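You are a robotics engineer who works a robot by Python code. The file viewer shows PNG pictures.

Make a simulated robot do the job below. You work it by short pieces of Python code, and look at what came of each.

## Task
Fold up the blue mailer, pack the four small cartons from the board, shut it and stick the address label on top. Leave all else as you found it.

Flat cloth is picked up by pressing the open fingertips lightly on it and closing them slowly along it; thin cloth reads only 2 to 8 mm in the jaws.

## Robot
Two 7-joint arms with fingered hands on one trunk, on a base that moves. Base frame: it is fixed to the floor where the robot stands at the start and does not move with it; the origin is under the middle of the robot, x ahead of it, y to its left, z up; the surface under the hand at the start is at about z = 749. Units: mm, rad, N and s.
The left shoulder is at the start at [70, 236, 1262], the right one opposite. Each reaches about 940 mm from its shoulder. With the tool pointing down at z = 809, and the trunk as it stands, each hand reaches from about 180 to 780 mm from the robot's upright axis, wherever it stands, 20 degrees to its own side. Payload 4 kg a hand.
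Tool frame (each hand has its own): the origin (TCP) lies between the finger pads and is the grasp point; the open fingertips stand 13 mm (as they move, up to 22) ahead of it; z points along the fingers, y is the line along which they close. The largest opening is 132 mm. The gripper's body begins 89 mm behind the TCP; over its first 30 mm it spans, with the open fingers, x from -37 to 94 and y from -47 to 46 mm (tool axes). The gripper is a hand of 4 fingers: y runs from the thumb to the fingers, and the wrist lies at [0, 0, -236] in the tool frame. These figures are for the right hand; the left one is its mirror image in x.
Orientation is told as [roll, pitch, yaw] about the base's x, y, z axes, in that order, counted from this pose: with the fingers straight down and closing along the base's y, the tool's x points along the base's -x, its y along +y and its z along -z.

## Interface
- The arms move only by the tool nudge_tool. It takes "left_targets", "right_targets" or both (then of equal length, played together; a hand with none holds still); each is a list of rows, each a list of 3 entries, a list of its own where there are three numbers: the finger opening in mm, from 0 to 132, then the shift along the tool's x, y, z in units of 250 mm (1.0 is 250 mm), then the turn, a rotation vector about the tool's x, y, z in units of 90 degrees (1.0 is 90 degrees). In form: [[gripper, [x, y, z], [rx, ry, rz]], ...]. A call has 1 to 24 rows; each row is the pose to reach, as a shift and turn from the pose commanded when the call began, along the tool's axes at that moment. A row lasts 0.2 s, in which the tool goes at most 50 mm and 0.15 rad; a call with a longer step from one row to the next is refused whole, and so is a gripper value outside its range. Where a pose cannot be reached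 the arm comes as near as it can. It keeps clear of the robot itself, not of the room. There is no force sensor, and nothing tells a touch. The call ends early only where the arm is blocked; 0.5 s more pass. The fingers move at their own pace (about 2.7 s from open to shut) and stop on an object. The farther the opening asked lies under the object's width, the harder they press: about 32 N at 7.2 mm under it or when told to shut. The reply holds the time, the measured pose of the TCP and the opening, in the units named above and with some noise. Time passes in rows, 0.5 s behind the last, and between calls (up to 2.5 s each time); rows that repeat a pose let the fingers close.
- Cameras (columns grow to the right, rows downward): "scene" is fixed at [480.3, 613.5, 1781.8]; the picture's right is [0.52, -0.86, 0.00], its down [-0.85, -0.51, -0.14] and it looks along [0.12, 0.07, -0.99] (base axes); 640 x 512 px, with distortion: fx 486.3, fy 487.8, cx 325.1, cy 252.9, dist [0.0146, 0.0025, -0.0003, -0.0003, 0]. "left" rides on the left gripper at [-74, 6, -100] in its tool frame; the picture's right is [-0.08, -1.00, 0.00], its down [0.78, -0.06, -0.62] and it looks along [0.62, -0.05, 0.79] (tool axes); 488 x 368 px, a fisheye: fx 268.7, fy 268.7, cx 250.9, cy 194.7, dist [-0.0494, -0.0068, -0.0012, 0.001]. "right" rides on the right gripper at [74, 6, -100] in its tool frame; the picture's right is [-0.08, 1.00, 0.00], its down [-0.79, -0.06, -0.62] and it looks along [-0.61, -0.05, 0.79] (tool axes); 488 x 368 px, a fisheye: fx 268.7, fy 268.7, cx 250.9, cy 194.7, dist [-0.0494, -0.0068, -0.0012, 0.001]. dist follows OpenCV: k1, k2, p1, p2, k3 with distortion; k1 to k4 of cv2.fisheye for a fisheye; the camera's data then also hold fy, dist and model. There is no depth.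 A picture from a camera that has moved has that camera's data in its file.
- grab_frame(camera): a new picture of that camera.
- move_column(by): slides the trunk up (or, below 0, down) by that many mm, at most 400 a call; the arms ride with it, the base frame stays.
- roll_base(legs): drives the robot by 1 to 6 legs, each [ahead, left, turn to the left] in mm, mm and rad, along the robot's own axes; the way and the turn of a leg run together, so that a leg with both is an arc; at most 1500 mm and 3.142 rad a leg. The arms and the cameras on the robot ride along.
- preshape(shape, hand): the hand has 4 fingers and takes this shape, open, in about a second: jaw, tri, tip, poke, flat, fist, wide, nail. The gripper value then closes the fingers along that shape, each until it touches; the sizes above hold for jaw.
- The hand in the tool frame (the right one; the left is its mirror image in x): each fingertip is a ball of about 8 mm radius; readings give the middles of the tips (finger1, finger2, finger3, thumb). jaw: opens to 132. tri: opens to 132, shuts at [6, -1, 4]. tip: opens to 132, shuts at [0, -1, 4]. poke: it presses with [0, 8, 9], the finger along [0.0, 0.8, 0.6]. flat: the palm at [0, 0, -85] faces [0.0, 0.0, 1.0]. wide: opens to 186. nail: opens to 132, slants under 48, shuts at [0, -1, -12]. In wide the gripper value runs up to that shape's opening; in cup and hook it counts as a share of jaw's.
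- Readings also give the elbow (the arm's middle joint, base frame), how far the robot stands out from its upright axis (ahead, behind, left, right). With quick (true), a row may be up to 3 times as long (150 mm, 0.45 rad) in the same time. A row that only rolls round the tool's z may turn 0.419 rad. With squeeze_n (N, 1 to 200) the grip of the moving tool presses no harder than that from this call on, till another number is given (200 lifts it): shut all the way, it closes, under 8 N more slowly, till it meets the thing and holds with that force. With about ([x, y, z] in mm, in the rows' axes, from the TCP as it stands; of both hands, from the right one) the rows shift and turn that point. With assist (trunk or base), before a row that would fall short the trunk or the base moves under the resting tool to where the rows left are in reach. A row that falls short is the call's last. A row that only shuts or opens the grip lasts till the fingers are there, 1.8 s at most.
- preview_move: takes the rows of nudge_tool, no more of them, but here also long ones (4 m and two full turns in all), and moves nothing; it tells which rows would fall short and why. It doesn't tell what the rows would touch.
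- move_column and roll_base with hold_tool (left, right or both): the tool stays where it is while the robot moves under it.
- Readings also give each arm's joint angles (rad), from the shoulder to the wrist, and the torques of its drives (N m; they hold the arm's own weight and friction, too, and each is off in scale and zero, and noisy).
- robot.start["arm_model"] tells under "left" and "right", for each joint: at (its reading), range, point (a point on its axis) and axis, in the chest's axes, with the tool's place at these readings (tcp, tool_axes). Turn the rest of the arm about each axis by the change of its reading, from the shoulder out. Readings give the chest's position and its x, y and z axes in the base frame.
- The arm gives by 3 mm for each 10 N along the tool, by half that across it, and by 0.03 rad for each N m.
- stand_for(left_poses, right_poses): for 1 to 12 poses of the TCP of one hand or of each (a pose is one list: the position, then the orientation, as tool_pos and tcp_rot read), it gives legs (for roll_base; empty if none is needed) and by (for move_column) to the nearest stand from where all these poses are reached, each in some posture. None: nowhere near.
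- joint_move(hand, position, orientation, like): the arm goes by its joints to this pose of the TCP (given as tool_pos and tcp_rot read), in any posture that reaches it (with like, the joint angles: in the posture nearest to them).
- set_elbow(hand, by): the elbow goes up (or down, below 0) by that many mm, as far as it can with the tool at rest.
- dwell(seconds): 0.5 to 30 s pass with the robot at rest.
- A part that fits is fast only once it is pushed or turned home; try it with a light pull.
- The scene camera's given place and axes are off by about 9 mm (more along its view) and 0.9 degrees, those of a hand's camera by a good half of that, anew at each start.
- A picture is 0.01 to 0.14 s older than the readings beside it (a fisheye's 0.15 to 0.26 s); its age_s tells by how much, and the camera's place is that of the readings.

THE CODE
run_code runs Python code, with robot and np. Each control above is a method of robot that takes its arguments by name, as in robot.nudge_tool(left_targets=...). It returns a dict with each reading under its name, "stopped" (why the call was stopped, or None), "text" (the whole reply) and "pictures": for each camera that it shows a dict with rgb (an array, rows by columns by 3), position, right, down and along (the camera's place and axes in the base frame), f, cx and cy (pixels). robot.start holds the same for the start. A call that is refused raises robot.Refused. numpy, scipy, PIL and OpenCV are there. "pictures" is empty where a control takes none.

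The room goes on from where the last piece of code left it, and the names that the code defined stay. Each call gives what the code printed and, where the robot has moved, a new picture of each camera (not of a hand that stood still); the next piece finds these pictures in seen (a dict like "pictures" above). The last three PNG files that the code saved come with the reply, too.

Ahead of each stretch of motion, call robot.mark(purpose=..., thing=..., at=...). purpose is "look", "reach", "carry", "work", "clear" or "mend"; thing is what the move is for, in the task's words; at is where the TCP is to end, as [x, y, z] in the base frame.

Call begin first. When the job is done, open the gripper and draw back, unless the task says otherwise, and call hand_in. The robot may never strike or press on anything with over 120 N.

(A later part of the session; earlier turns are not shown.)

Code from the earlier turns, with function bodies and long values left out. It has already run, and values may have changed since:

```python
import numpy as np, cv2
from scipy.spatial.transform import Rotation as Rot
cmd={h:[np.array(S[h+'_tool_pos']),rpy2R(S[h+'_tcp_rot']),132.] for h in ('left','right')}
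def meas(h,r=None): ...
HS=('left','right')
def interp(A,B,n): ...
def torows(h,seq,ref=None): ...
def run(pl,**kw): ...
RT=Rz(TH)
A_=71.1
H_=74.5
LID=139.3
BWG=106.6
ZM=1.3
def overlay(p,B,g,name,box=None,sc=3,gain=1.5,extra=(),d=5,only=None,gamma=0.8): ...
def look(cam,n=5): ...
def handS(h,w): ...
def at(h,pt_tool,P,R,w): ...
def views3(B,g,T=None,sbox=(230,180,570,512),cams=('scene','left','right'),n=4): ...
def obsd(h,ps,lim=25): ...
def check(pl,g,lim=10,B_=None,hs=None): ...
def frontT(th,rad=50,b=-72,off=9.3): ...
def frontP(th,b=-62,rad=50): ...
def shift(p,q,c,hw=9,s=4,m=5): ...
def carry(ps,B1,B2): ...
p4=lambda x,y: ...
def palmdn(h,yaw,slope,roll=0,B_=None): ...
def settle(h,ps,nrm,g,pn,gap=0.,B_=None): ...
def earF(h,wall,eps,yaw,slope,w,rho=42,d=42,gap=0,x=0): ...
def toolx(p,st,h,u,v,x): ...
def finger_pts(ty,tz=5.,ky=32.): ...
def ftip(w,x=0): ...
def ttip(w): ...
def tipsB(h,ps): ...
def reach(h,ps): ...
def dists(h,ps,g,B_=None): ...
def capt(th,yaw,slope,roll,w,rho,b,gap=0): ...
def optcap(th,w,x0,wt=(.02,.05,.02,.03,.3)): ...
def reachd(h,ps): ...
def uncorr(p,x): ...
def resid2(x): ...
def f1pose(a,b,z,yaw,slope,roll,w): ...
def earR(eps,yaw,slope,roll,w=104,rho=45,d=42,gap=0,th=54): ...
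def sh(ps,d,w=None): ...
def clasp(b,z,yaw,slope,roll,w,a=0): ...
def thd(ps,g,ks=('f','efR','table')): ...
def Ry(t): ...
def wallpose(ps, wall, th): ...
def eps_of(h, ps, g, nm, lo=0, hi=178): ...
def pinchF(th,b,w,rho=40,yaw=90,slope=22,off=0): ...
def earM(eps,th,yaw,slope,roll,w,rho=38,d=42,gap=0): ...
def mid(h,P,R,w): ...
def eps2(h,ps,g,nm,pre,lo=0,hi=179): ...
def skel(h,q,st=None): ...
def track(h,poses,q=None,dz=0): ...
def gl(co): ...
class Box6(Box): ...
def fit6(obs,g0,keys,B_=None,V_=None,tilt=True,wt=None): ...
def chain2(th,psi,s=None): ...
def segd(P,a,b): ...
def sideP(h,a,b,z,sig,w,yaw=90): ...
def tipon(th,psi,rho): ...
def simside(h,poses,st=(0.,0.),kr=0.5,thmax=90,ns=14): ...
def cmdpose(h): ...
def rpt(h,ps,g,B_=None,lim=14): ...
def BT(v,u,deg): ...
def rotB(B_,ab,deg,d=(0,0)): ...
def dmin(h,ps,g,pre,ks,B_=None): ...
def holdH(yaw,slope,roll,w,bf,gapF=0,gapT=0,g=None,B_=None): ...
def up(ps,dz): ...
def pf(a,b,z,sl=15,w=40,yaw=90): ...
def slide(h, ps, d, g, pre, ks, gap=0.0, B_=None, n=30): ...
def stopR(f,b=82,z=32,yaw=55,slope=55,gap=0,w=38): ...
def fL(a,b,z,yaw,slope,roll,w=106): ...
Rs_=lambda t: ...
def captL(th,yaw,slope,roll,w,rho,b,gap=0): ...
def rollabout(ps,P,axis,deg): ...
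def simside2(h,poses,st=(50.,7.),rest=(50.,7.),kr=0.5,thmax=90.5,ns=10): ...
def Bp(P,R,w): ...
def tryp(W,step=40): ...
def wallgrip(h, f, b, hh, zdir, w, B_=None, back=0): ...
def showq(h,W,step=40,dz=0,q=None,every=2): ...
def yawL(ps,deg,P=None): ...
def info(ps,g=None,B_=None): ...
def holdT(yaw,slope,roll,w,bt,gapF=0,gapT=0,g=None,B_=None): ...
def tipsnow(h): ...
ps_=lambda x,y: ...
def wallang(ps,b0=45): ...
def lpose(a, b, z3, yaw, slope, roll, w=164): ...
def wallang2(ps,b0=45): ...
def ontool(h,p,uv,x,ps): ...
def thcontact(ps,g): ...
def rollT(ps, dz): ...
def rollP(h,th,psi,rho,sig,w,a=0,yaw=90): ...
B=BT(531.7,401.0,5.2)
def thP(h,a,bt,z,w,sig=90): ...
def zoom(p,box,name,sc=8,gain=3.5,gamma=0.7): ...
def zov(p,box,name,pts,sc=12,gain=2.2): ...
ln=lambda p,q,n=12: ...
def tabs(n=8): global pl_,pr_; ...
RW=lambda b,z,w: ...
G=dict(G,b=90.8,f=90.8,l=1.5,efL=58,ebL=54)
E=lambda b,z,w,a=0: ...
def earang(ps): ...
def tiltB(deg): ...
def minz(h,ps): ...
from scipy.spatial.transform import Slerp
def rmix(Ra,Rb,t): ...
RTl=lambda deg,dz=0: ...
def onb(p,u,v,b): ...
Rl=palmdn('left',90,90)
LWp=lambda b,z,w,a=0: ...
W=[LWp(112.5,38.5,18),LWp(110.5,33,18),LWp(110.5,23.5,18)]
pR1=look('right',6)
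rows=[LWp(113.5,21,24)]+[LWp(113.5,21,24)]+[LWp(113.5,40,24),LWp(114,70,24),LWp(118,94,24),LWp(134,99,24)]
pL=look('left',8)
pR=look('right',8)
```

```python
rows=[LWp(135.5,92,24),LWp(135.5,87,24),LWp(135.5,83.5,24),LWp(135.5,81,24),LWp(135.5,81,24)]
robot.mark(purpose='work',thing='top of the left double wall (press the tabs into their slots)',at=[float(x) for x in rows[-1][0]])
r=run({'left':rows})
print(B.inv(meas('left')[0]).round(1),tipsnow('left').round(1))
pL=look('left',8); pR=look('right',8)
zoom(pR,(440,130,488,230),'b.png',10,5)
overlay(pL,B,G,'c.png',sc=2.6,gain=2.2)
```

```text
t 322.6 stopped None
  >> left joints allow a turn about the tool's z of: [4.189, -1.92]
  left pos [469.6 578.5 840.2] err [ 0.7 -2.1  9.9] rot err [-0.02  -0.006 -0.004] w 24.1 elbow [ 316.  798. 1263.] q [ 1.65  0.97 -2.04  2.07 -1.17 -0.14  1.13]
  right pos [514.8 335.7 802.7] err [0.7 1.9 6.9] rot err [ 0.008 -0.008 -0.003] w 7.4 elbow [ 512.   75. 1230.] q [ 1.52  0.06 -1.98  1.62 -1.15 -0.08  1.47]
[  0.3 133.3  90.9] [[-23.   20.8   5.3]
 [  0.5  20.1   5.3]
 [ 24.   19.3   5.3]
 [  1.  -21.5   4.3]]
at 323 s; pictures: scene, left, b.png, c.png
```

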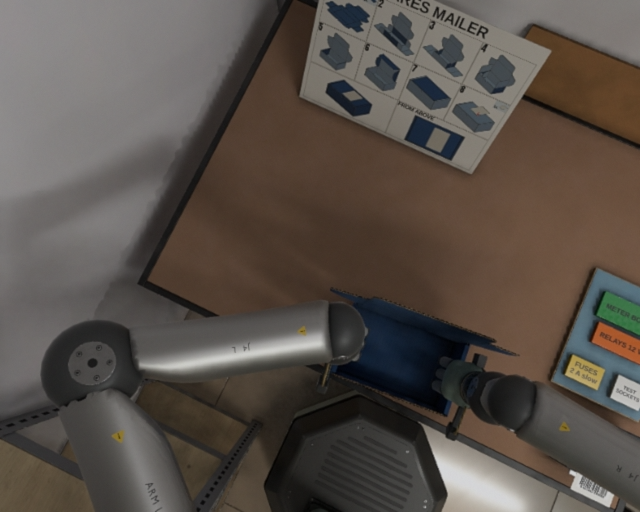

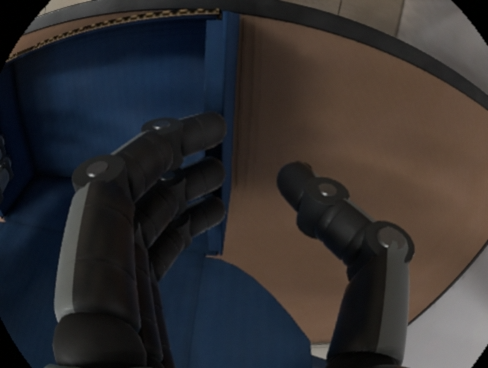

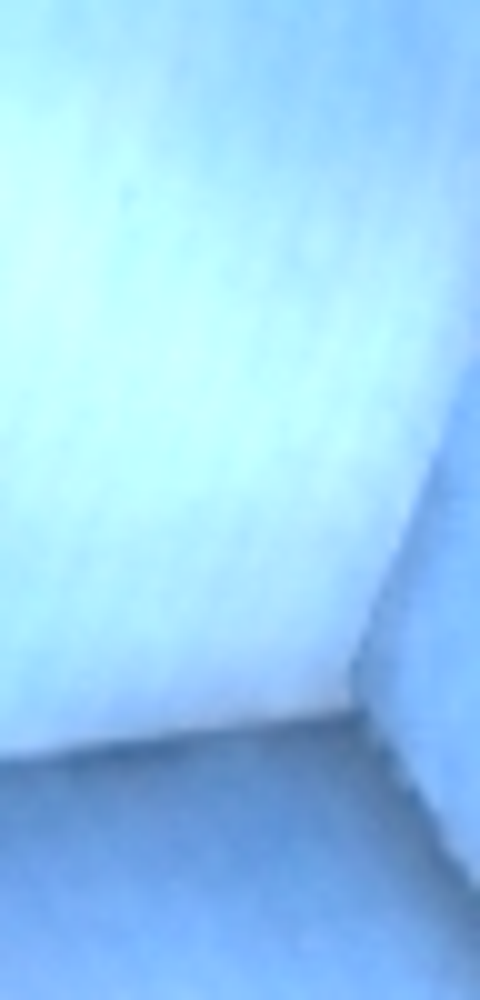

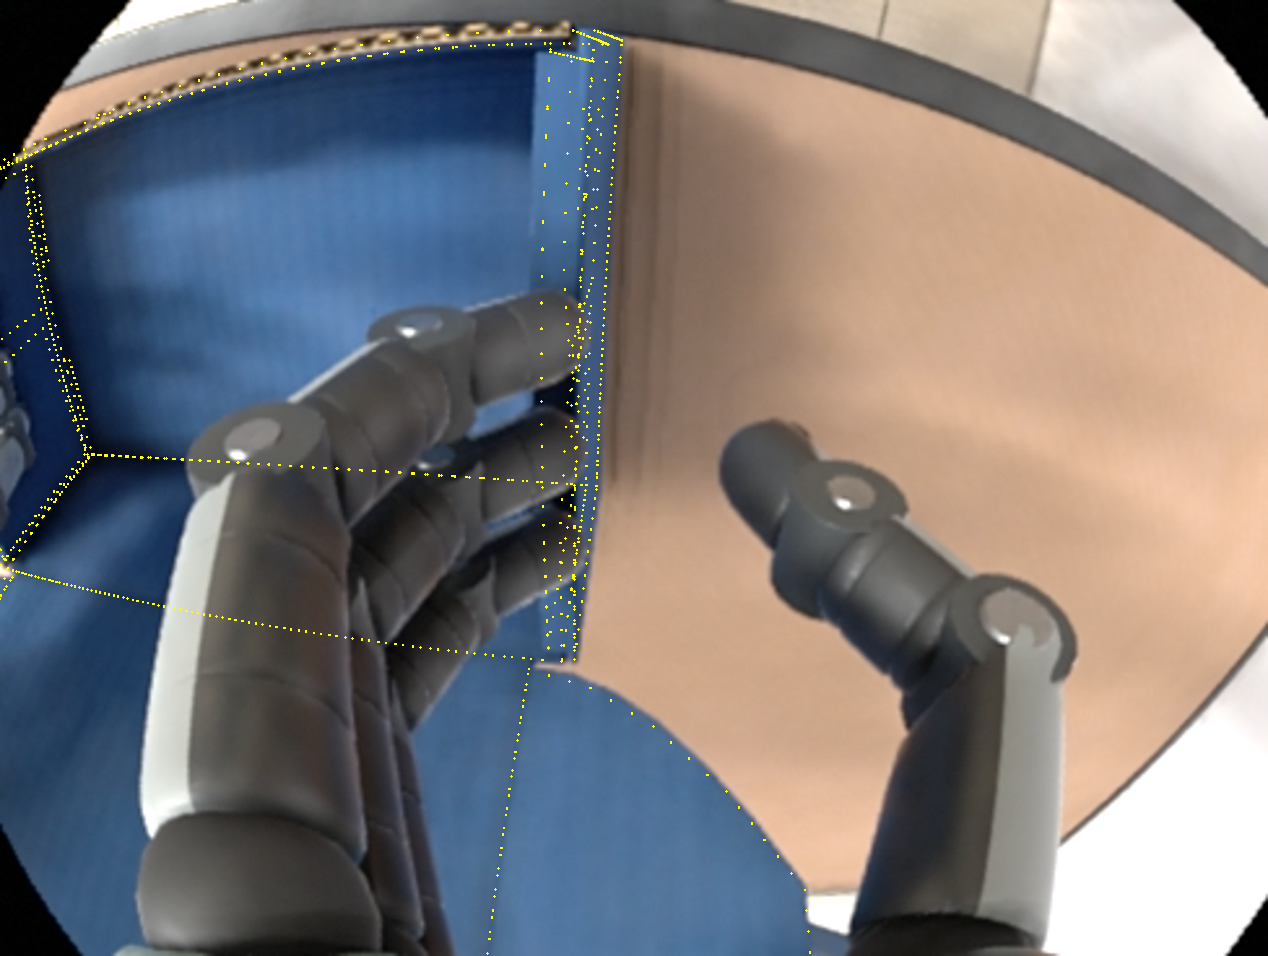

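```python
n_,C_,r_=handS('right',30)
print([(str(a),c.round().tolist(),round(float(r))) for a,c,r in zip(n_,C_,r_) if a[0] not in 'ft'])
B2=BT(660,330,0)
G.update(oL=90,sL=90,iL=90,b=89,f=89.5,l=1,wL=0)
def lidF(phi,bw=89.5):
    Hh=np.array([A_+H_*np.cos(np.radians(bw)),0,ZM+H_*np.sin(np.radians(bw))]); f=np.radians(phi)
    return Hh,np.array([-np.cos(f),0,np.sin(f)]),np.array([-np.sin(f),0,-np.cos(f)])
def wingP(h,phi,th,w,s=100,d=34,beta=45,back=0,B_=None,dn=0):
    B_=B_ or B; sg=1 if h=='left' else -1; Hh,S,N=lidF(phi); t=np.radians(th); be=np.radians(beta); bb=np.array([0,sg,0.])
    D=bb*np.cos(t)+N*np.sin(t); Nw=bb*np.sin(t)-N*np.cos(t); z=-D*np.cos(be)-S*np.sin(be); R=np.c_[np.cross(Nw,z),Nw,z]
    P=Hh+bb*BWG+s*S+d*D-back*z+dn*Nw
    return at(h,(np.array(ftip(w))+np.array(ttip(w)))/2,B_.p(*P),B_.R@R,w)
def gl(phi,th=92,t=0,**k): return dict(G,b=89.5,l=90.5-phi,wL=th,wR=th,t=t,**k)
for phi,th,w,back in ((90,0,34,70),(90,0,34,0),(90,45,0,0),(88,93,0,0),(60,93,0,0),(42,92,0,0),(42,90,26,45)):
    for h in HS:
        ps=wingP(h,phi,th,w,back=back,B_=B2)
        print(phi,th,h,reach(h,ps),(ps[0]-236*ps[1][:,2])@RT//1,rpt(h,ps,gl(phi,th),B2,lim=14))
```

```text
[('palm', [-22.0, -31.0, -102.0], 16), ('palm', [-22.0, -31.0, -122.0], 16), ('palm', [-22.0, -10.0, -102.0], 16), ('palm', [-22.0, -10.0, -122.0], 16), ('palm', [-22.0, 10.0, -102.0], 16), ('palm', [-22.0, 10.0, -122.0], 16), ('palm', [-22.0, 31.0, -102.0], 16), ('palm', [-22.0, 31.0, -122.0], 16), ('palm', [0.0, -31.0, -102.0], 16), ('palm', [0.0, -31.0, -122.0], 16), ('palm', [0.0, -10.0, -102.0], 16), ('palm', [0.0, -10.0, -122.0], 16), ('palm', [0.0, 10.0, -102.0], 16), ('palm', [0.0, 10.0, -122.0], 16), ('palm', [0.0, 31.0, -102.0], 16), ('palm', [0.0, 31.0, -122.0], 16), ('palm', [22.0, -31.0, -102.0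], 16), ('palm', [22.0, -31.0, -122.0], 16), ('palm', [22.0, -10.0, -102.0], 16), ('palm', [22.0, -10.0, -122.0], 16), ('palm', [22.0, 10.0, -102.0], 16), ('palm', [22.0, 10.0, -122.0], 16), ('palm', [22.0, 31.0, -102.0], 16), ('palm', [22.0, 31.0, -122.0], 16), ('wrist', [0.0, 0.0, -150.0], 32), ('wrist', [0.0, 0.0, -180.0], 32), ('wrist', [0.0, 0.0, -205.0], 40), ('wrist', [0.0, 0.0, -236.0], 50), ('wrist', [0.0, 0.0, -275.0], 50), ('wrist', [0.0, 0.0, -315.0], 55), ('cam', [76.0, 6.0, -103.0], 19), ('cam', [58.0, 6.0, -114.0], 9), ('cam', [44.0, 6.0, -122.0], 9)]
90 0 left (628, 0.0, array([ 1.57,  0.76, -1.74,  0.96, -1.22,  0.86,  1.87])) [ 732.  690. 1144.] 
90 0 right (576, 0.0001, array([ 1.44,  0.7 , -1.48,  1.27, -1.08,  0.55,  2.25])) [ 732.  -31. 1144.] 
90 0 left (616, 0.0, array([ 1.44,  0.73, -1.66,  1.04, -1.08,  0.75,  1.99])) [ 732.  640. 1095.] 
90 0 right (577, 0.0001, array([ 1.33,  0.6 , -1.46,  1.23, -1.01,  0.46,  2.26])) [ 732.   19. 1095.] 
90 45 left (422, 0.0003, array([ 1.33,  1.13, -1.62,  1.87, -0.55, -0.07,  2.97])) [ 588.  581. 1095.] f3tip/wL:-0 f1tip/l:10
90 45 right (396, 0.0, array([ 0.87,  0.74, -0.99,  1.88, -0.91, -0.5 ,  2.98])) [ 588.   78. 1095.] f2tip/wR:-0 f1tip/l:10
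88 93 left (326, 0.0001, array([ 0.28,  0.47, -0.38,  2.1 , -0.82, -1.37,  2.98])) [ 518.  426. 1087.] thtip/wL:-0 f1tip/l:10
88 93 right (384, 0.0, array([ 2.04, -0.17, -2.47,  1.91, -0.9 , -0.56, -1.05])) [ 518.  233. 1087.] thtip/wR:-0 f1tip/l:10
60 93 left (342, 0.0002, array([ 0.64,  0.74, -1.75,  2.02,  1.44, -0.79,  2.01])) [420. 426. 957.] thtip/wL:-0 f1tip/l:10
60 93 right (399, 0.1821, array([ 1.74, -0.38, -2.55,  1.82, -1.45, -0.94, -0.49])) [420. 233. 957.] f2tip/wR:-0 f1tip/l:10
42 92 left (443, 0.0, array([ 0.34,  0.64, -1.57,  1.72,  1.44, -0.26,  2.1 ])) [394. 430. 854.] f1tip/wL:-0 f3/oL:8 f3/sL:8 f3tip/iL:10 f1tip/l:10 f3/efL:13
42 92 right (487, 0.0262, array([ 1.31, -0.03, -2.55,  1.7 , -0.28, -1.99, -1.87])) [394. 229. 854.] f1tip/wR:-0 f3/oR:8 f3/sR:8 f3/iR:10 f1tip/l:10 f3/efR:12
42 90 left (431, 0.0, array([ 0.19,  0.68, -1.5 ,  1.81,  1.43, -0.14,  2.02])) [349. 437. 851.] f3tip/oL:10 f3tip/sL:10 f3tip/f:12 f3tip/efL:13
42 90 right (473, 0.1224, array([ 1.32, -0.02, -2.55,  1.79, -0.3 , -1.99, -1.89])) [349. 222. 851.] f3tip/oR:10 f3tip/sR:10 f3tip/f:12 f3tip/efR:13 f3tip/iR:14
at 323 s; pictures: none, as the robot has not moved
```

```python
print(np.round(robot.start['arm_model']['left']['range'],2).tolist()); print(np.round(robot.start['arm_model']['right']['range'],2).tolist())
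def prev(h,poses):
    t=robot.preview_move(**{h+'_targets':torows(h,poses)})['text']; return t.split('\n'+h+' fingertips')[0][:600]
def wingseq(h,Bx,beta=45):
    return [wingP(h,90,0,34,back=60,B_=Bx,beta=beta),wingP(h,90,0,34,B_=Bx,beta=beta)]+[wingP(h,ph,th,0,B_=Bx,beta=beta) for ph,th in ((90,15),(90,30),(89,45),(88,60),(86,75),(82,88),(76,93),(68,93),(60,93),(51,93),(42,92))]+[wingP(h,42,90,26,back=45,B_=Bx,beta=beta)]
for Bx,nm in ((BT(660,330,0),'660,330'),(BT(700,300,0),'700,300')):
    for h in HS:
        print(nm,h,prev(h,wingseq(h,Bx)))
```

```text
[[-1.15, 2.97], [-0.4, 2.57], [-2.57, 2.57], [0.03, 2.51], [-1.47, 1.47], [-2.01, 2.01], [-3.0, 3.0]]
[[-1.15, 2.97], [-0.4, 2.57], [-2.57, 2.57], [0.03, 2.51], [-1.47, 1.47], [-2.01, 2.01], [-3.0, 3.0]]
660,330 left every row is in reach
660,330 right right hand would fall short: row 10, 11, 12, 13, 14 (row 10: joint 2, 3, 5 at its end (1 is at the shoulder); short by 5.0 mm and 0.035 rad; another posture of the arm reaches the last pose; with assist the robot looks for a place from which the rows are in reach)
700,300 left every row is in reach
700,300 right right hand would fall short: row 11, 12, 13, 14 (row 11: joint 3, 5 at its end (1 is at the shoulder); short by 14.0 mm and 0.157 rad; another posture of the arm reaches the last pose; with assist the robot looks for a place from which the rows are in reach)
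at 323 s; pictures: scene
```

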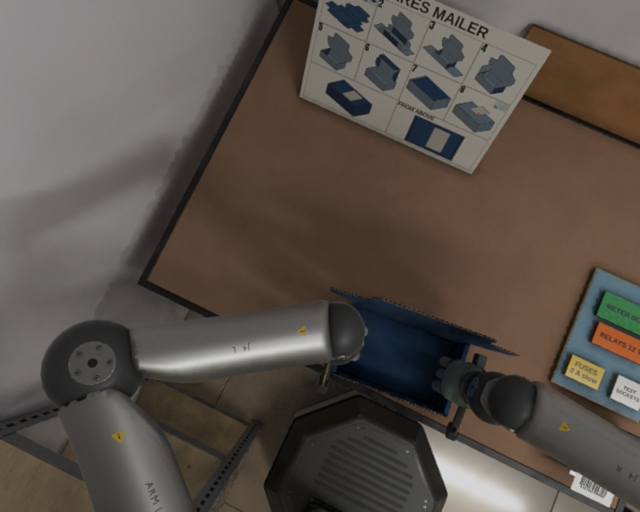

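```python
import io,contextlib
for v,u in ((660,330),(700,330),(680,280),(640,280)):
    for beta in (45,60,75):
        Bx=BT(v,u,0); print(v,u,beta,' | '.join(h[0]+':'+prev(h,wingseq(h,Bx,beta))[:110].replace('hand would fall short','short') for h in HS))
```

```text
660 330 45 l:every row is in reach | r:right short: row 10, 11, 12, 13, 14 (row 10: joint 2, 3, 5 at its end (1 is at the shoulder); 
660 330 60 l:left short: row 6, 7, 8, 9, 10 (row 6: joint 5, 7 at its end (1 is at the shoulder); short by  | r:right short: row 5, 6, 7, 8, 12, 13, 14 (row 5: joint 5, 7 at its end (1 is at the shoulder); 
660 330 75 l:left short: row 5, 6, 7, 8, 9, 10, 11, 12, 13, 14 (row 5: joint 5, 7 at its end (1 is at the s | r:right short: row 5, 6, 7, 8, 13, 14 (row 5: joint 5, 7 at its end (1 is at the shoulder); shor
700 330 45 l:every row is in reach | r:right short: row 11, 12, 13, 14 (row 11: joint 3, 5 at its end (1 is at the shoulder); short b
700 330 60 l:left short: row 7, 8, 9 (row 7: joint 5, 7 at its end (1 is at the shoulder); short by 14.0 mm | r:right short: row 6, 7, 8, 12, 13, 14 (row 6: joint 5, 7 at its end (1 is at the shoulder); sho
700 330 75 l:left short: row 6, 7, 8, 9, 10, 11, 12, 13, 14 (row 6: joint 5, 7 at its end (1 is at the shou | r:right short: row 5, 6, 7, 8, 14 (row 5: joint 5, 7 at its end (1 is at the shoulder); short by
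680 280 45 l:left short: row 11, 12, 13, 14 (row 11: joint 3, 5 at its end (1 is at the shoulder); short by | r:right short: row 10, 11, 12, 13, 14 (row 10: joint 3, 5 at its end (1 is at the shoulder); sho
680 280 60 l:left short: row 6, 7, 8, 9, 10 (row 6: joint 5, 7 at its end (1 is at the shoulder); short by  | r:right short: row 6, 7, 8, 12, 13, 14 (row 6: joint 5, 7 at its end (1 is at the shoulder); sho
680 280 75 l:left short: row 5, 6, 7, 8, 9, 10, 11, 12, 13, 14 (row 5: joint 5, 7 at its end (1 is at the s | r:right short: row 5, 6, 7, 8, 13, 14 (row 5: joint 5, 7 at its end (1 is at the shoulder); shor
640 280 45 l:left short: row 10, 11, 12, 13, 14 (row 10: joint 3, 7 at its end (1 is at the shoulder); shor | r:right short: row 10, 11, 12, 13, 14 (row 10: joint 3, 5 at its end (1 is at the shoulder); sho
640 280 60 l:left short: row 6, 7, 8, 9, 10, 11, 12, 13, 14 (row 6: joint 5, 7 at its end (1 is at the shou | r:right short: row 5, 6, 7, 8, 12, 13, 14 (row 5: joint 5, 7 at its end (1 is at the shoulder); 
640 280 75 l:left short: row 5, 6, 7, 8, 9, 10, 11, 12, 13, 14 (row 5: joint 5, 7 at its end (1 is at the s | r:right short: row 5, 6, 7, 8, 13, 14 (row 5: joint 5, 7 at its end (1 is at the shoulder); shor
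at 323 s; pictures: scene
```

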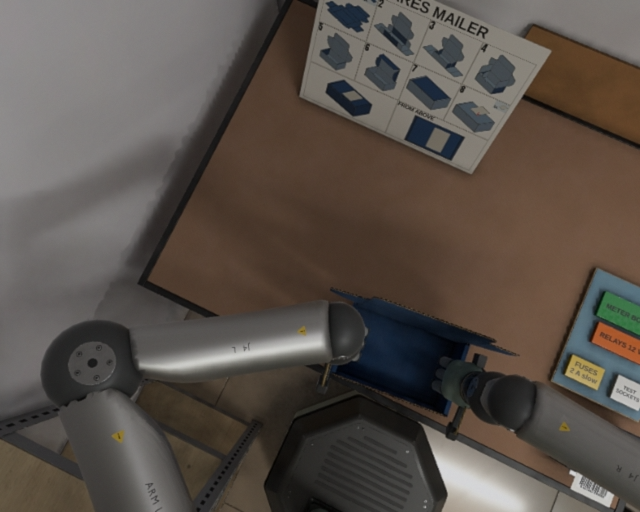

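```python
def wingP(h,phi,th,w,s=100,d=34,beta=45,back=0,B_=None,dn=0,flip=False):
    B_=B_ or B; sg=1 if h=='left' else -1; Hh,S,N=lidF(phi); t=np.radians(th); be=np.radians(beta); bb=np.array([0,sg,0.])
    D=bb*np.cos(t)+N*np.sin(t); Nw=bb*np.sin(t)-N*np.cos(t); z=-D*np.cos(be)-S*np.sin(be); y=-Nw if flip else Nw; R=np.c_[np.cross(y,z),y,z]
    P=Hh+bb*BWG+s*S+d*D-back*z+dn*Nw
    return at(h,(np.array(ftip(w))+np.array(ttip(w)))/2,B_.p(*P),B_.R@R,w)
SEQ=((90,15),(90,30),(89,45),(88,60),(86,75),(82,88),(76,93),(68,93),(60,93),(51,93),(42,92))
def wingseq(h,Bx,beta=45,flip=False,**k):
    k=dict(k,B_=Bx,beta=beta,flip=flip)
    return [wingP(h,90,0,34,back=60,**k),wingP(h,90,0,34,**k)]+[wingP(h,ph,th,0,**k) for ph,th in SEQ]+[wingP(h,42,90,26,back=45,**k)]
Bx=BT(660,330,0)
for h in HS:
    for beta in (45,55,70):
        print(h,beta,'flip',prev(h,wingseq(h,Bx,beta,True))[:130])
W=wingseq('left',Bx,45)
pre=interp(tuple(cmd['left']),W[0],10)
T=track('left',pre+W)
for (q,e,S) in T[9:]: print(q.round(2),round(e,3),'elbow',S[3].round(),'j5',S[4].round())
```

```text
left 45 flip every row is in reach
left 55 flip left hand would fall short: row 14 (row 14: joint 3, 6 at its end (1 is at the shoulder); short by 17.0 mm and 0.017 rad; another 
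left 70 flip every row is in reach
right 45 flip right hand would fall short: row 14 (row 14: joint 3, 6 at its end (1 is at the shoulder); short by 45.0 mm and 0.035 rad; another
right 55 flip right hand would fall short: row 11, 12, 13, 14 (row 11: joint 2, 3, 5 at its end (1 is at the shoulder); short by 4.0 mm and 0.03
right 70 flip right hand would fall short: row 13, 14 (row 13: joint 2, 3, 5 at its end (1 is at the shoulder); short by 13.0 mm and 0.122 rad; 
[ 1.54  0.75 -1.7   0.96 -1.22  0.83  1.88] 0.0 elbow [ 437.  705. 1250.] j5 [ 715.  682. 1214.]
[ 1.54  0.75 -1.7   0.96 -1.22  0.83  1.88] 0.0 elbow [ 437.  705. 1250.] j5 [ 715.  682. 1214.]
[ 1.42  0.73 -1.62  1.02 -1.12  0.73  1.96] 0.0 elbow [ 440.  697. 1221.] j5 [ 713.  648. 1171.]
[ 1.22  0.93 -1.33  1.38 -0.99  0.42  2.31] 0.0 elbow [ 384.  749. 1191.] j5 [ 650.  661. 1163.]
[ 1.08  1.04 -1.22  1.65 -0.83  0.16  2.61] 0.0 elbow [ 343.  775. 1179.] j5 [ 596.  652. 1155.]
[ 0.98  1.11 -1.18  1.87 -0.7  -0.13  2.86] 0.0 elbow [ 318.  788. 1173.] j5 [ 549.  629. 1145.]
[ 0.59  1.   -0.73  2.01 -0.81 -0.52  2.98] 0.0 elbow [ 295.  770. 1106.] j5 [ 518.  599. 1132.]
[ 0.3   0.73 -0.4   2.1  -0.87 -0.94  2.96] 0.0 elbow [ 270.  711. 1016.] j5 [ 491.  561. 1104.]
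[ 0.32  0.79 -0.72  2.17 -0.24 -1.18  2.78] 0.0 elbow [ 268.  721. 1025.] j5 [ 455.  514. 1062.]
[ 0.65  0.87 -1.42  2.16  0.76 -1.19  2.36] 0.0 elbow [ 318.  734. 1069.] j5 [ 414.  476. 1008.]
[ 0.72  0.79 -1.7   2.1   1.28 -1.01  2.07] 0.0 elbow [ 335.  715. 1060.] j5 [378. 455. 961.]
[ 0.64  0.74 -1.75  2.02  1.44 -0.79  2.01] 0.0 elbow [ 324.  702. 1038.] j5 [352. 447. 922.]
[ 0.46  0.7  -1.65  1.9   1.44 -0.51  2.02] 0.0 elbow [ 288.  688. 1005.] j5 [331. 440. 879.]
[ 0.34  0.64 -1.57  1.72  1.44 -0.27  2.1 ] 0.0 elbow [263. 671. 982.] j5 [319. 439. 832.]
[ 0.21  0.68 -1.52  1.81  1.44 -0.15  2.02] 0.0 elbow [225. 682. 979.] j5 [272. 443. 837.]
at 323 s; pictures: scene
```

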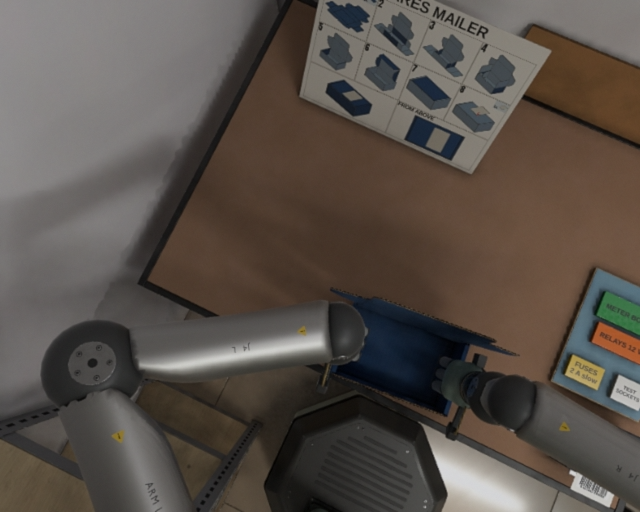

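```python
def tuckpt(phi,t,dep):
    Hh,S,N=lidF(phi); tt=np.radians(t); T=S*np.cos(tt)+N*np.sin(tt); No=-N*np.cos(tt)+S*np.sin(tt)
    return Hh+LID*S+dep*T+9.3*No
def palmup(h,yaw,slope,B_=None): return palmdn(h,yaw,slope,180,B_)
def tuckP(h,phi,t,slope,w,dep=58,b=0,B_=None,off=(0,0,0)):
    B_=B_ or B; return at(h,ftip(w),B_.p(tuckpt(phi,t,dep)+[0,b,0]+np.array(off)),palmup(h,0,slope,B_),w)
for Bx,nm in ((BT(660,330,0),'660,330'),(BT(690,330,0),'690,330')):
    k=dict(s=95,d=37)
    WL=wingseq('left',Bx,85,True,**k); WR=wingseq('right',Bx,85,True,**k)
    TL=[tuckP('left',ph,t,sl,60,B_=Bx) for ph,t,sl in ((42,0,90),(42,30,88),(41,60,80),(37,90,72),(31,113,70),(22,108,65))]
    HR=[at('right',ftip(24),Bx.p(-30,-119,85),palmdn('right',90,58,B_=Bx),24)]
    Tb=BT(0,0,0)
    LB=[at('right',[0,0,4.5],Tb.p(430,-35,76),palmdn('right',30,15,B_=Tb),20),at('right',[0,0,4.5],Tb.p(460,-18,76),palmdn('right',30,15,B_=Tb),20),at('right',[0,0,4.5],Tb.p(440,-18,140),palmdn('right',30,15,B_=Tb),20),at('right',[0,0,4.5],Bx.p(-47,0,130),palmdn('right',30,20,B_=Bx),20),at('right',[0,0,4.5],Bx.p(-47,0,97),palmdn('right',30,20,B_=Bx),20)]
    print(nm,'L',prev('left',WL+TL)[:200]); print(nm,'R',prev('right',WR+HR+LB)[:200])
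    for h in HS:
        print([rpt(h,wingP(h,ph,th,w,beta=85,flip=True,B_=Bx,**k),gl(ph,th),Bx,lim=12) for ph,th,w in ((90,0,34),(90,45,0),(80,93,0),(42,92,0),(42,90,26))])
```

```text
660,330 L left hand would fall short: row 15, 16, 17, 18, 19, 20 (row 15: the arm would meet the other arm; short by 32.0 mm and 0.419 rad; the last pose is in reach with the trunk moved by -350.0 mm; with assi
660,330 R every row is in reach
['', 'f1tip/wL:-0 f3tip/l:7', 'f3tip/wL:-0 f3/l:3 f3/t:4', 'thtip/wL:-0 f3/l:4 f3/t:5', 'f3tip/l:5 f3/t:6']
['', 'f1tip/wR:-0 f3tip/l:7', 'f2tip/wR:-0 f3/l:3 f3/t:4', 'thtip/wR:-0 f3/l:4 f3/t:5', 'f3tip/l:5 f3/t:6']
690,330 L left hand would fall short: row 17, 18, 19, 20 (row 17: the arm would meet the other arm; short by 25.0 mm and 0.14 rad; the last pose is in reach with the trunk moved by -350.0 mm; with assist the ro
690,330 R every row is in reach
['', 'f1tip/wL:-0 f3tip/l:7', 'f3tip/wL:-0 f3/l:3 f3/t:4', 'thtip/wL:-0 f3/l:4 f3/t:5', 'f3tip/l:5 f3/t:6']
['', 'f1tip/wR:-0 f3tip/l:7', 'f2tip/wR:-0 f3/l:3 f3/t:4', 'thtip/wR:-0 f3/l:4 f3/t:5', 'f3tip/l:5 f3/t:6']
at 323 s; pictures: scene
```

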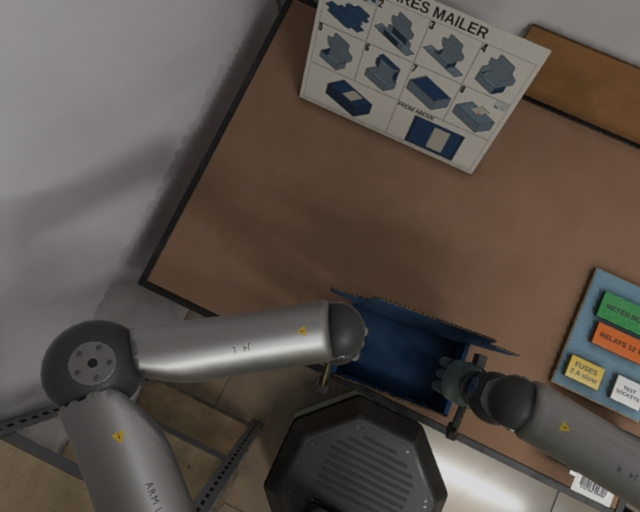

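```python
from scipy.interpolate import PchipInterpolator
def spline(poses,n,ease=0.5,wrot=250.,wts=None):
    # smooth path through poses (pos,R,w); n rows; eased at both ends
    P=np.array([p[0] for p in poses]); Wd=np.array([p[2] for p in poses],float)
    rv=[np.zeros(3)]; d=[0]
    for a,b in zip(poses[:-1],poses[1:]):
        d.append(max(np.linalg.norm(b[0]-a[0]),wrot*Rot.from_matrix(b[1]@a[1].T).magnitude(),1e-3))
    if wts is not None: d=[0]+list(wts)
    s=np.cumsum(d); s/=s[-1]; u=np.arange(1,n+1)/n; u=np.clip((1-ease)*u+ease*(3*u**2-2*u**3),0,1)
    Pp=PchipInterpolator(s,P)(u); Rr=Slerp(s,Rot.from_matrix([p[1] for p in poses]))(u).as_matrix(); ww=np.interp(u,s,Wd)
    return [(Pp[i],Rr[i],float(ww[i])) for i in range(n)]
def steps(h,rows):
    prev_=[tuple(cmd[h])]+list(rows[:-1])
    return round(max(np.linalg.norm(a[0]-b[0]) for a,b in zip(rows,prev_)),1),round(max(Rot.from_matrix(a[1]@b[1].T).magnitude() for a,b in zip(rows,prev_)),3)
def pv2(pl):
    n=len(next(iter(pl.values()))); idx=sorted(set(np.linspace(0,n-1,min(n,24)).round().astype(int)))
    t=robot.preview_move(**{h+'_targets':torows(h,[s[i] for i in idx]) for h,s in pl.items()})['text']; ok='every row is in reach' in t
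    st={h:steps(h,s) for h,s in pl.items()}; print(n,'rows',st,t.split('\n')[0][:300]); return ok and all(a<=50 and b<=0.15 for a,b in st.values())
B2=BT(660,330,0)
WK=dict(s=95,d=37,beta=85,flip=True)
Lsb=wingP('left',90,0,34,back=75,B_=B2,**WK)
L0=tuple(cmd['left'])
Lrows=spline([L0,LWp(136,112,24),(B.p(45,150,200),rmix(Rl,Lsb[1],0.45),30),Lsb],17,ease=0.35)
Rend=carry(RW(-115.5,52.5,0),B,B2)
Rrows=[RW(-115.5,46.5,0),RW(-115.5,48,0),RW(-115.5,51,0),RW(-115.5,52.5,0)]+spline([RW(-115.5,52.5,0),Rend],13,ease=0.6)
def boxfrom(ps,ps0,B0):
    import copy; b2=copy.copy(B0); Rr=ps[1]@ps0[1].T; b2.R=Rr@B0.R; b2.o=ps[0]+Rr@(B0.o-ps0[0]); b2.o[2]=B0.o[2]; return b2
for i,(l,r0) in enumerate(zip(Lrows,Rrows)):
    Bi=boxfrom(r0,RW(-115.5,52.5,0),B); s=rpt('left',l,G,Bi,lim=22)
    if s: print(i,s)
pl={'left':Lrows,'right':Rrows}; print(pv2(pl))
print([S[3].round() for q,e,S in track('left',Lrows)][::4])
```

```text
0 f1tip/sL:11 f3tip/oL:12 f1tip/iL:12 f3tip/ebL:16 f1tip/efL:16
17 rows {'left': (np.float64(25.5), 0.123), 'right': (np.float64(13.8), 0.009)} every row is in reach
True
[array([ 383.,  759., 1270.]), array([ 366.,  770., 1299.]), array([ 368.,  764., 1321.]), array([ 416.,  714., 1344.]), array([ 470.,  628., 1354.])]
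at 323 s; pictures: scene
```

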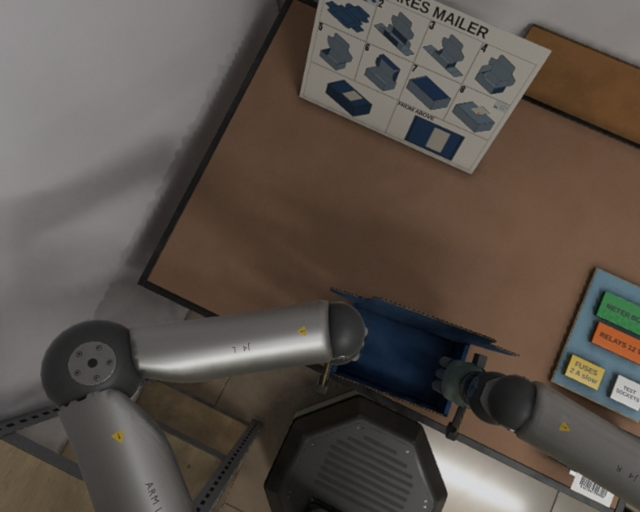

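```python
robot.mark(purpose='carry',thing='folded mailer (slide it to where it is packed and shut)',at=[float(x) for x in Rend[0]])
r=run(pl)
B1=B; B=B2
V=views3(B,G,sbox=(340,120,640,420))
```

```text
t 327.2 stopped None
  >> left joints allow a turn about the tool's z of: [2.443, -3.84]
  >> right joints allow a turn about the tool's z of: [1.92, -4.538]
  left pos [684.8 543.  997.8] err [ 0.4 -1.5 -1.5] rot err [-0.004 -0.001 -0.003] w 32.8 elbow [ 409.  670. 1367.] q [ 1.95  0.49 -2.13  1.33 -1.21  0.47 -0.74]
  right pos [637.3 275.  802.7] err [-0.6  1.8  0.9] rot err [0.002 0.002 0.005] w 7.0 elbow [ 518.   44. 1239.] q [ 1.53  0.15 -2.02  1.31 -1.12  0.08  1.19]
at 327 s; pictures: scene, right, left, a.png, b.png, c.png
```

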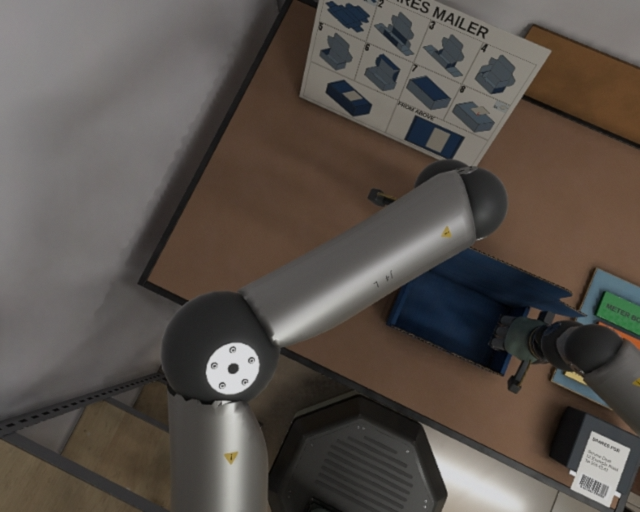

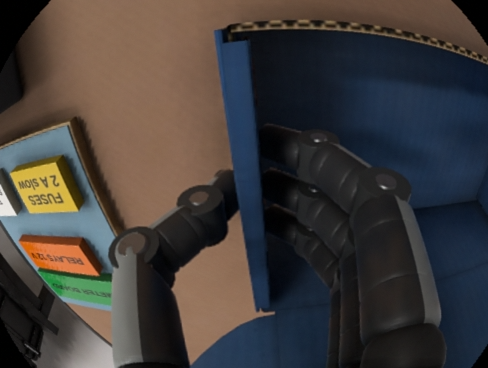

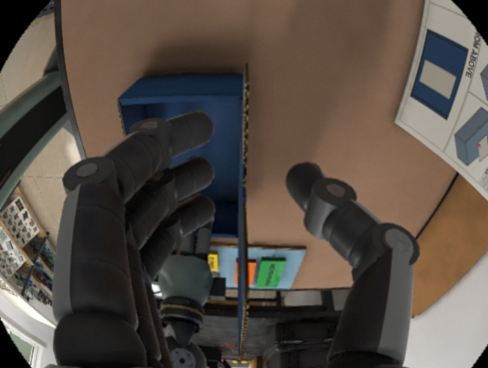

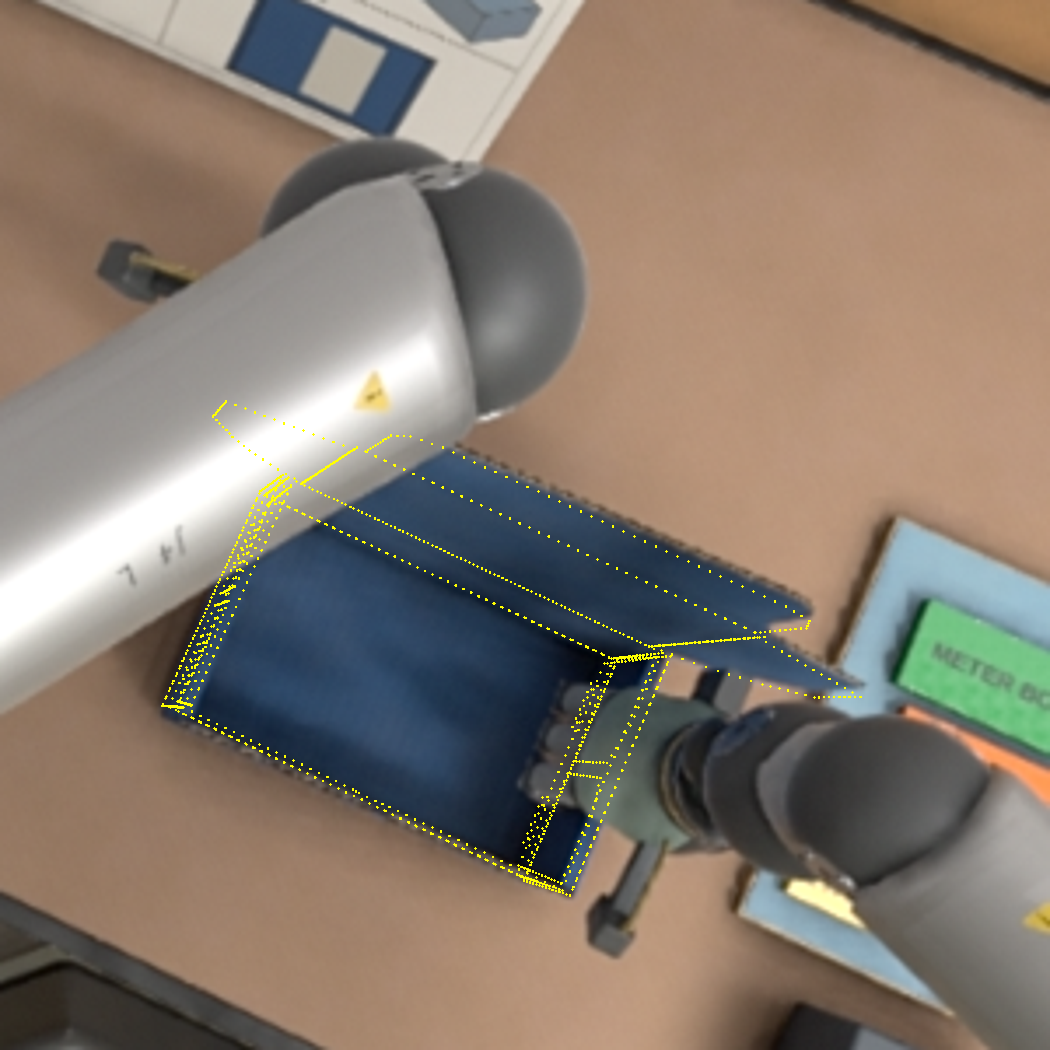

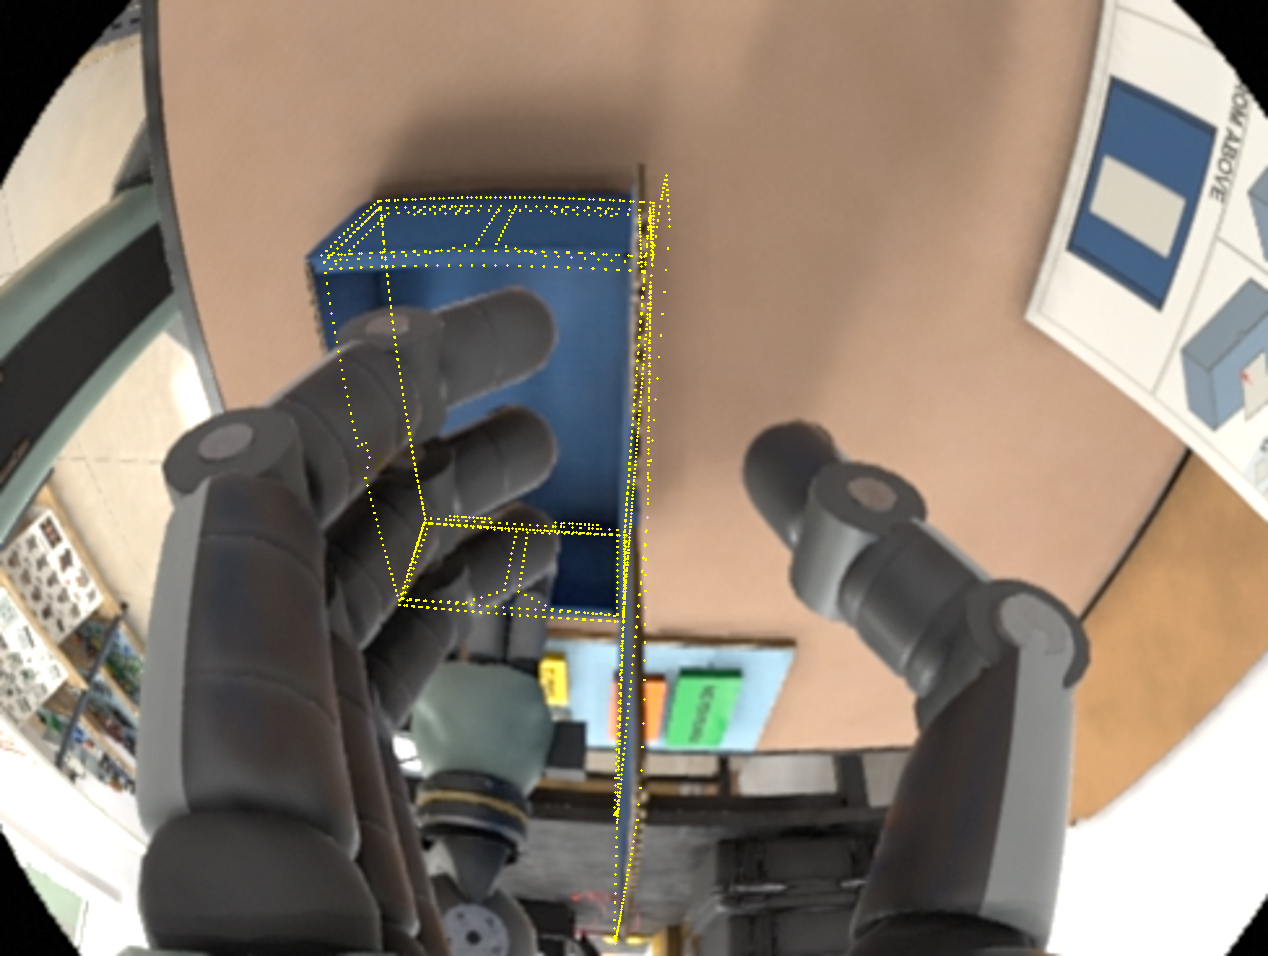

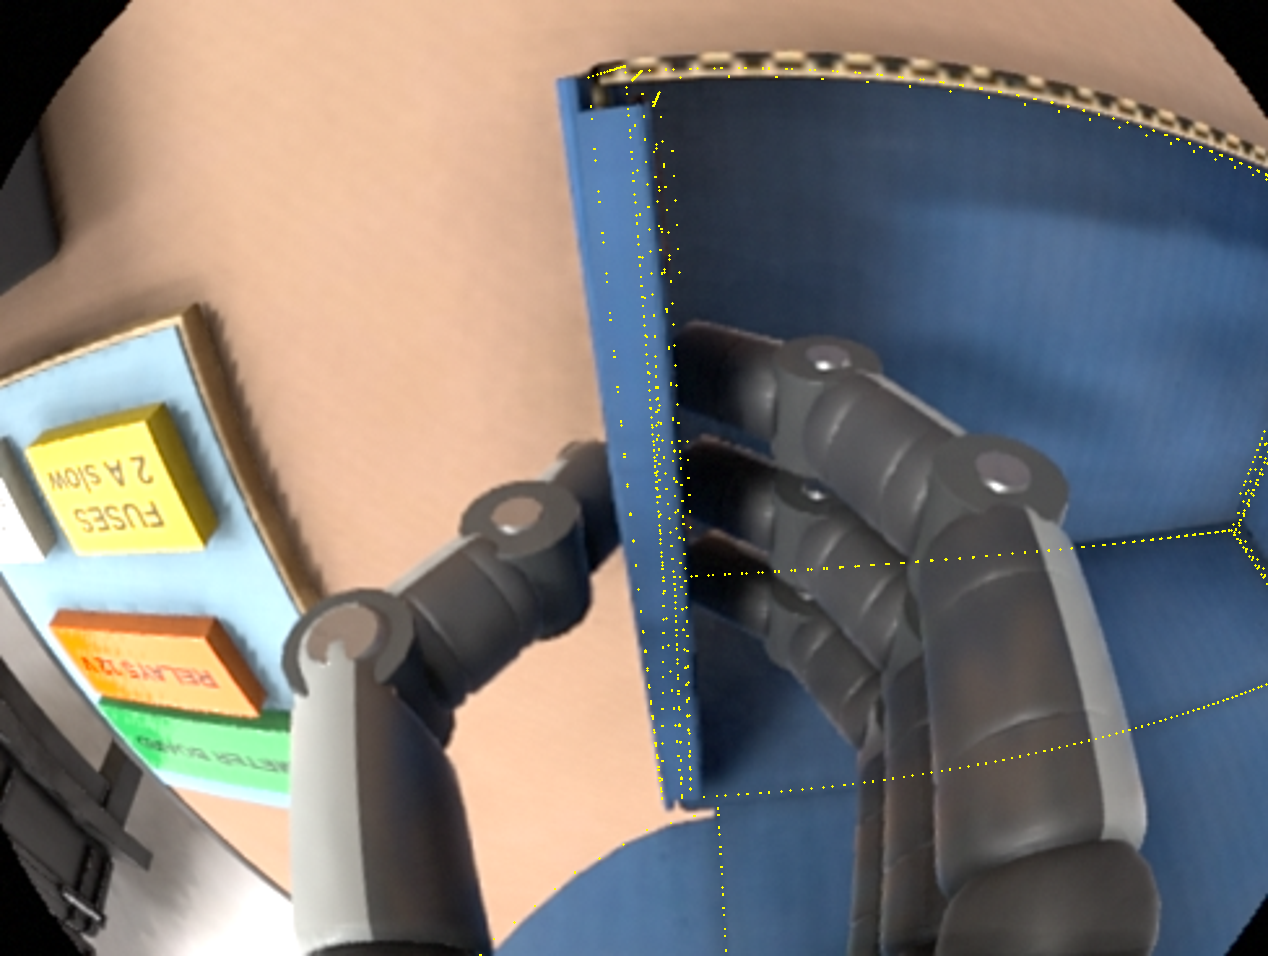

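```python
print([(w,np.round(ftip(w),1).tolist(),np.round(ttip(w),1).tolist()) for w in (40,60,70,85,100,109,122,130,145,160)])
pR=V['right']; pL=V['left']
zoom(pR,(440,130,488,230),'b.png',10,5)
zoom(pR,(0,130,130,320),'a.png',6,2)
zoom(pL,(190,235,320,300),'c.png',9,2)
```

```text
[(40, [0.0, 28.0, 5.0], [0.0, -30.0, 4.0]), (60, [0.0, 38.0, 5.0], [0.0, -40.0, 4.0]), (70, [0.0, 43.0, 5.0], [0.0, -45.0, 4.0]), (85, [0.0, 50.5, 5.0], [0.0, -52.5, 4.0]), (100, [0.0, 58.0, 5.0], [0.0, -60.0, 4.0]), (109, [0.0, 62.5, 5.0], [0.0, -64.5, 4.0]), (122, [0.0, 69.0, 5.0], [0.0, -71.0, 4.0]), (130, [0.0, 73.0, 5.0], [0.0, -75.0, 3.5]), (145, [0.0, 80.5, 1.5], [0.0, -82.5, -0.8]), (160, [0.0, 88.0, -3.5], [0.0, -90.0, -6.0])]
at 327 s; pictures: b.png, a.png, c.png
```

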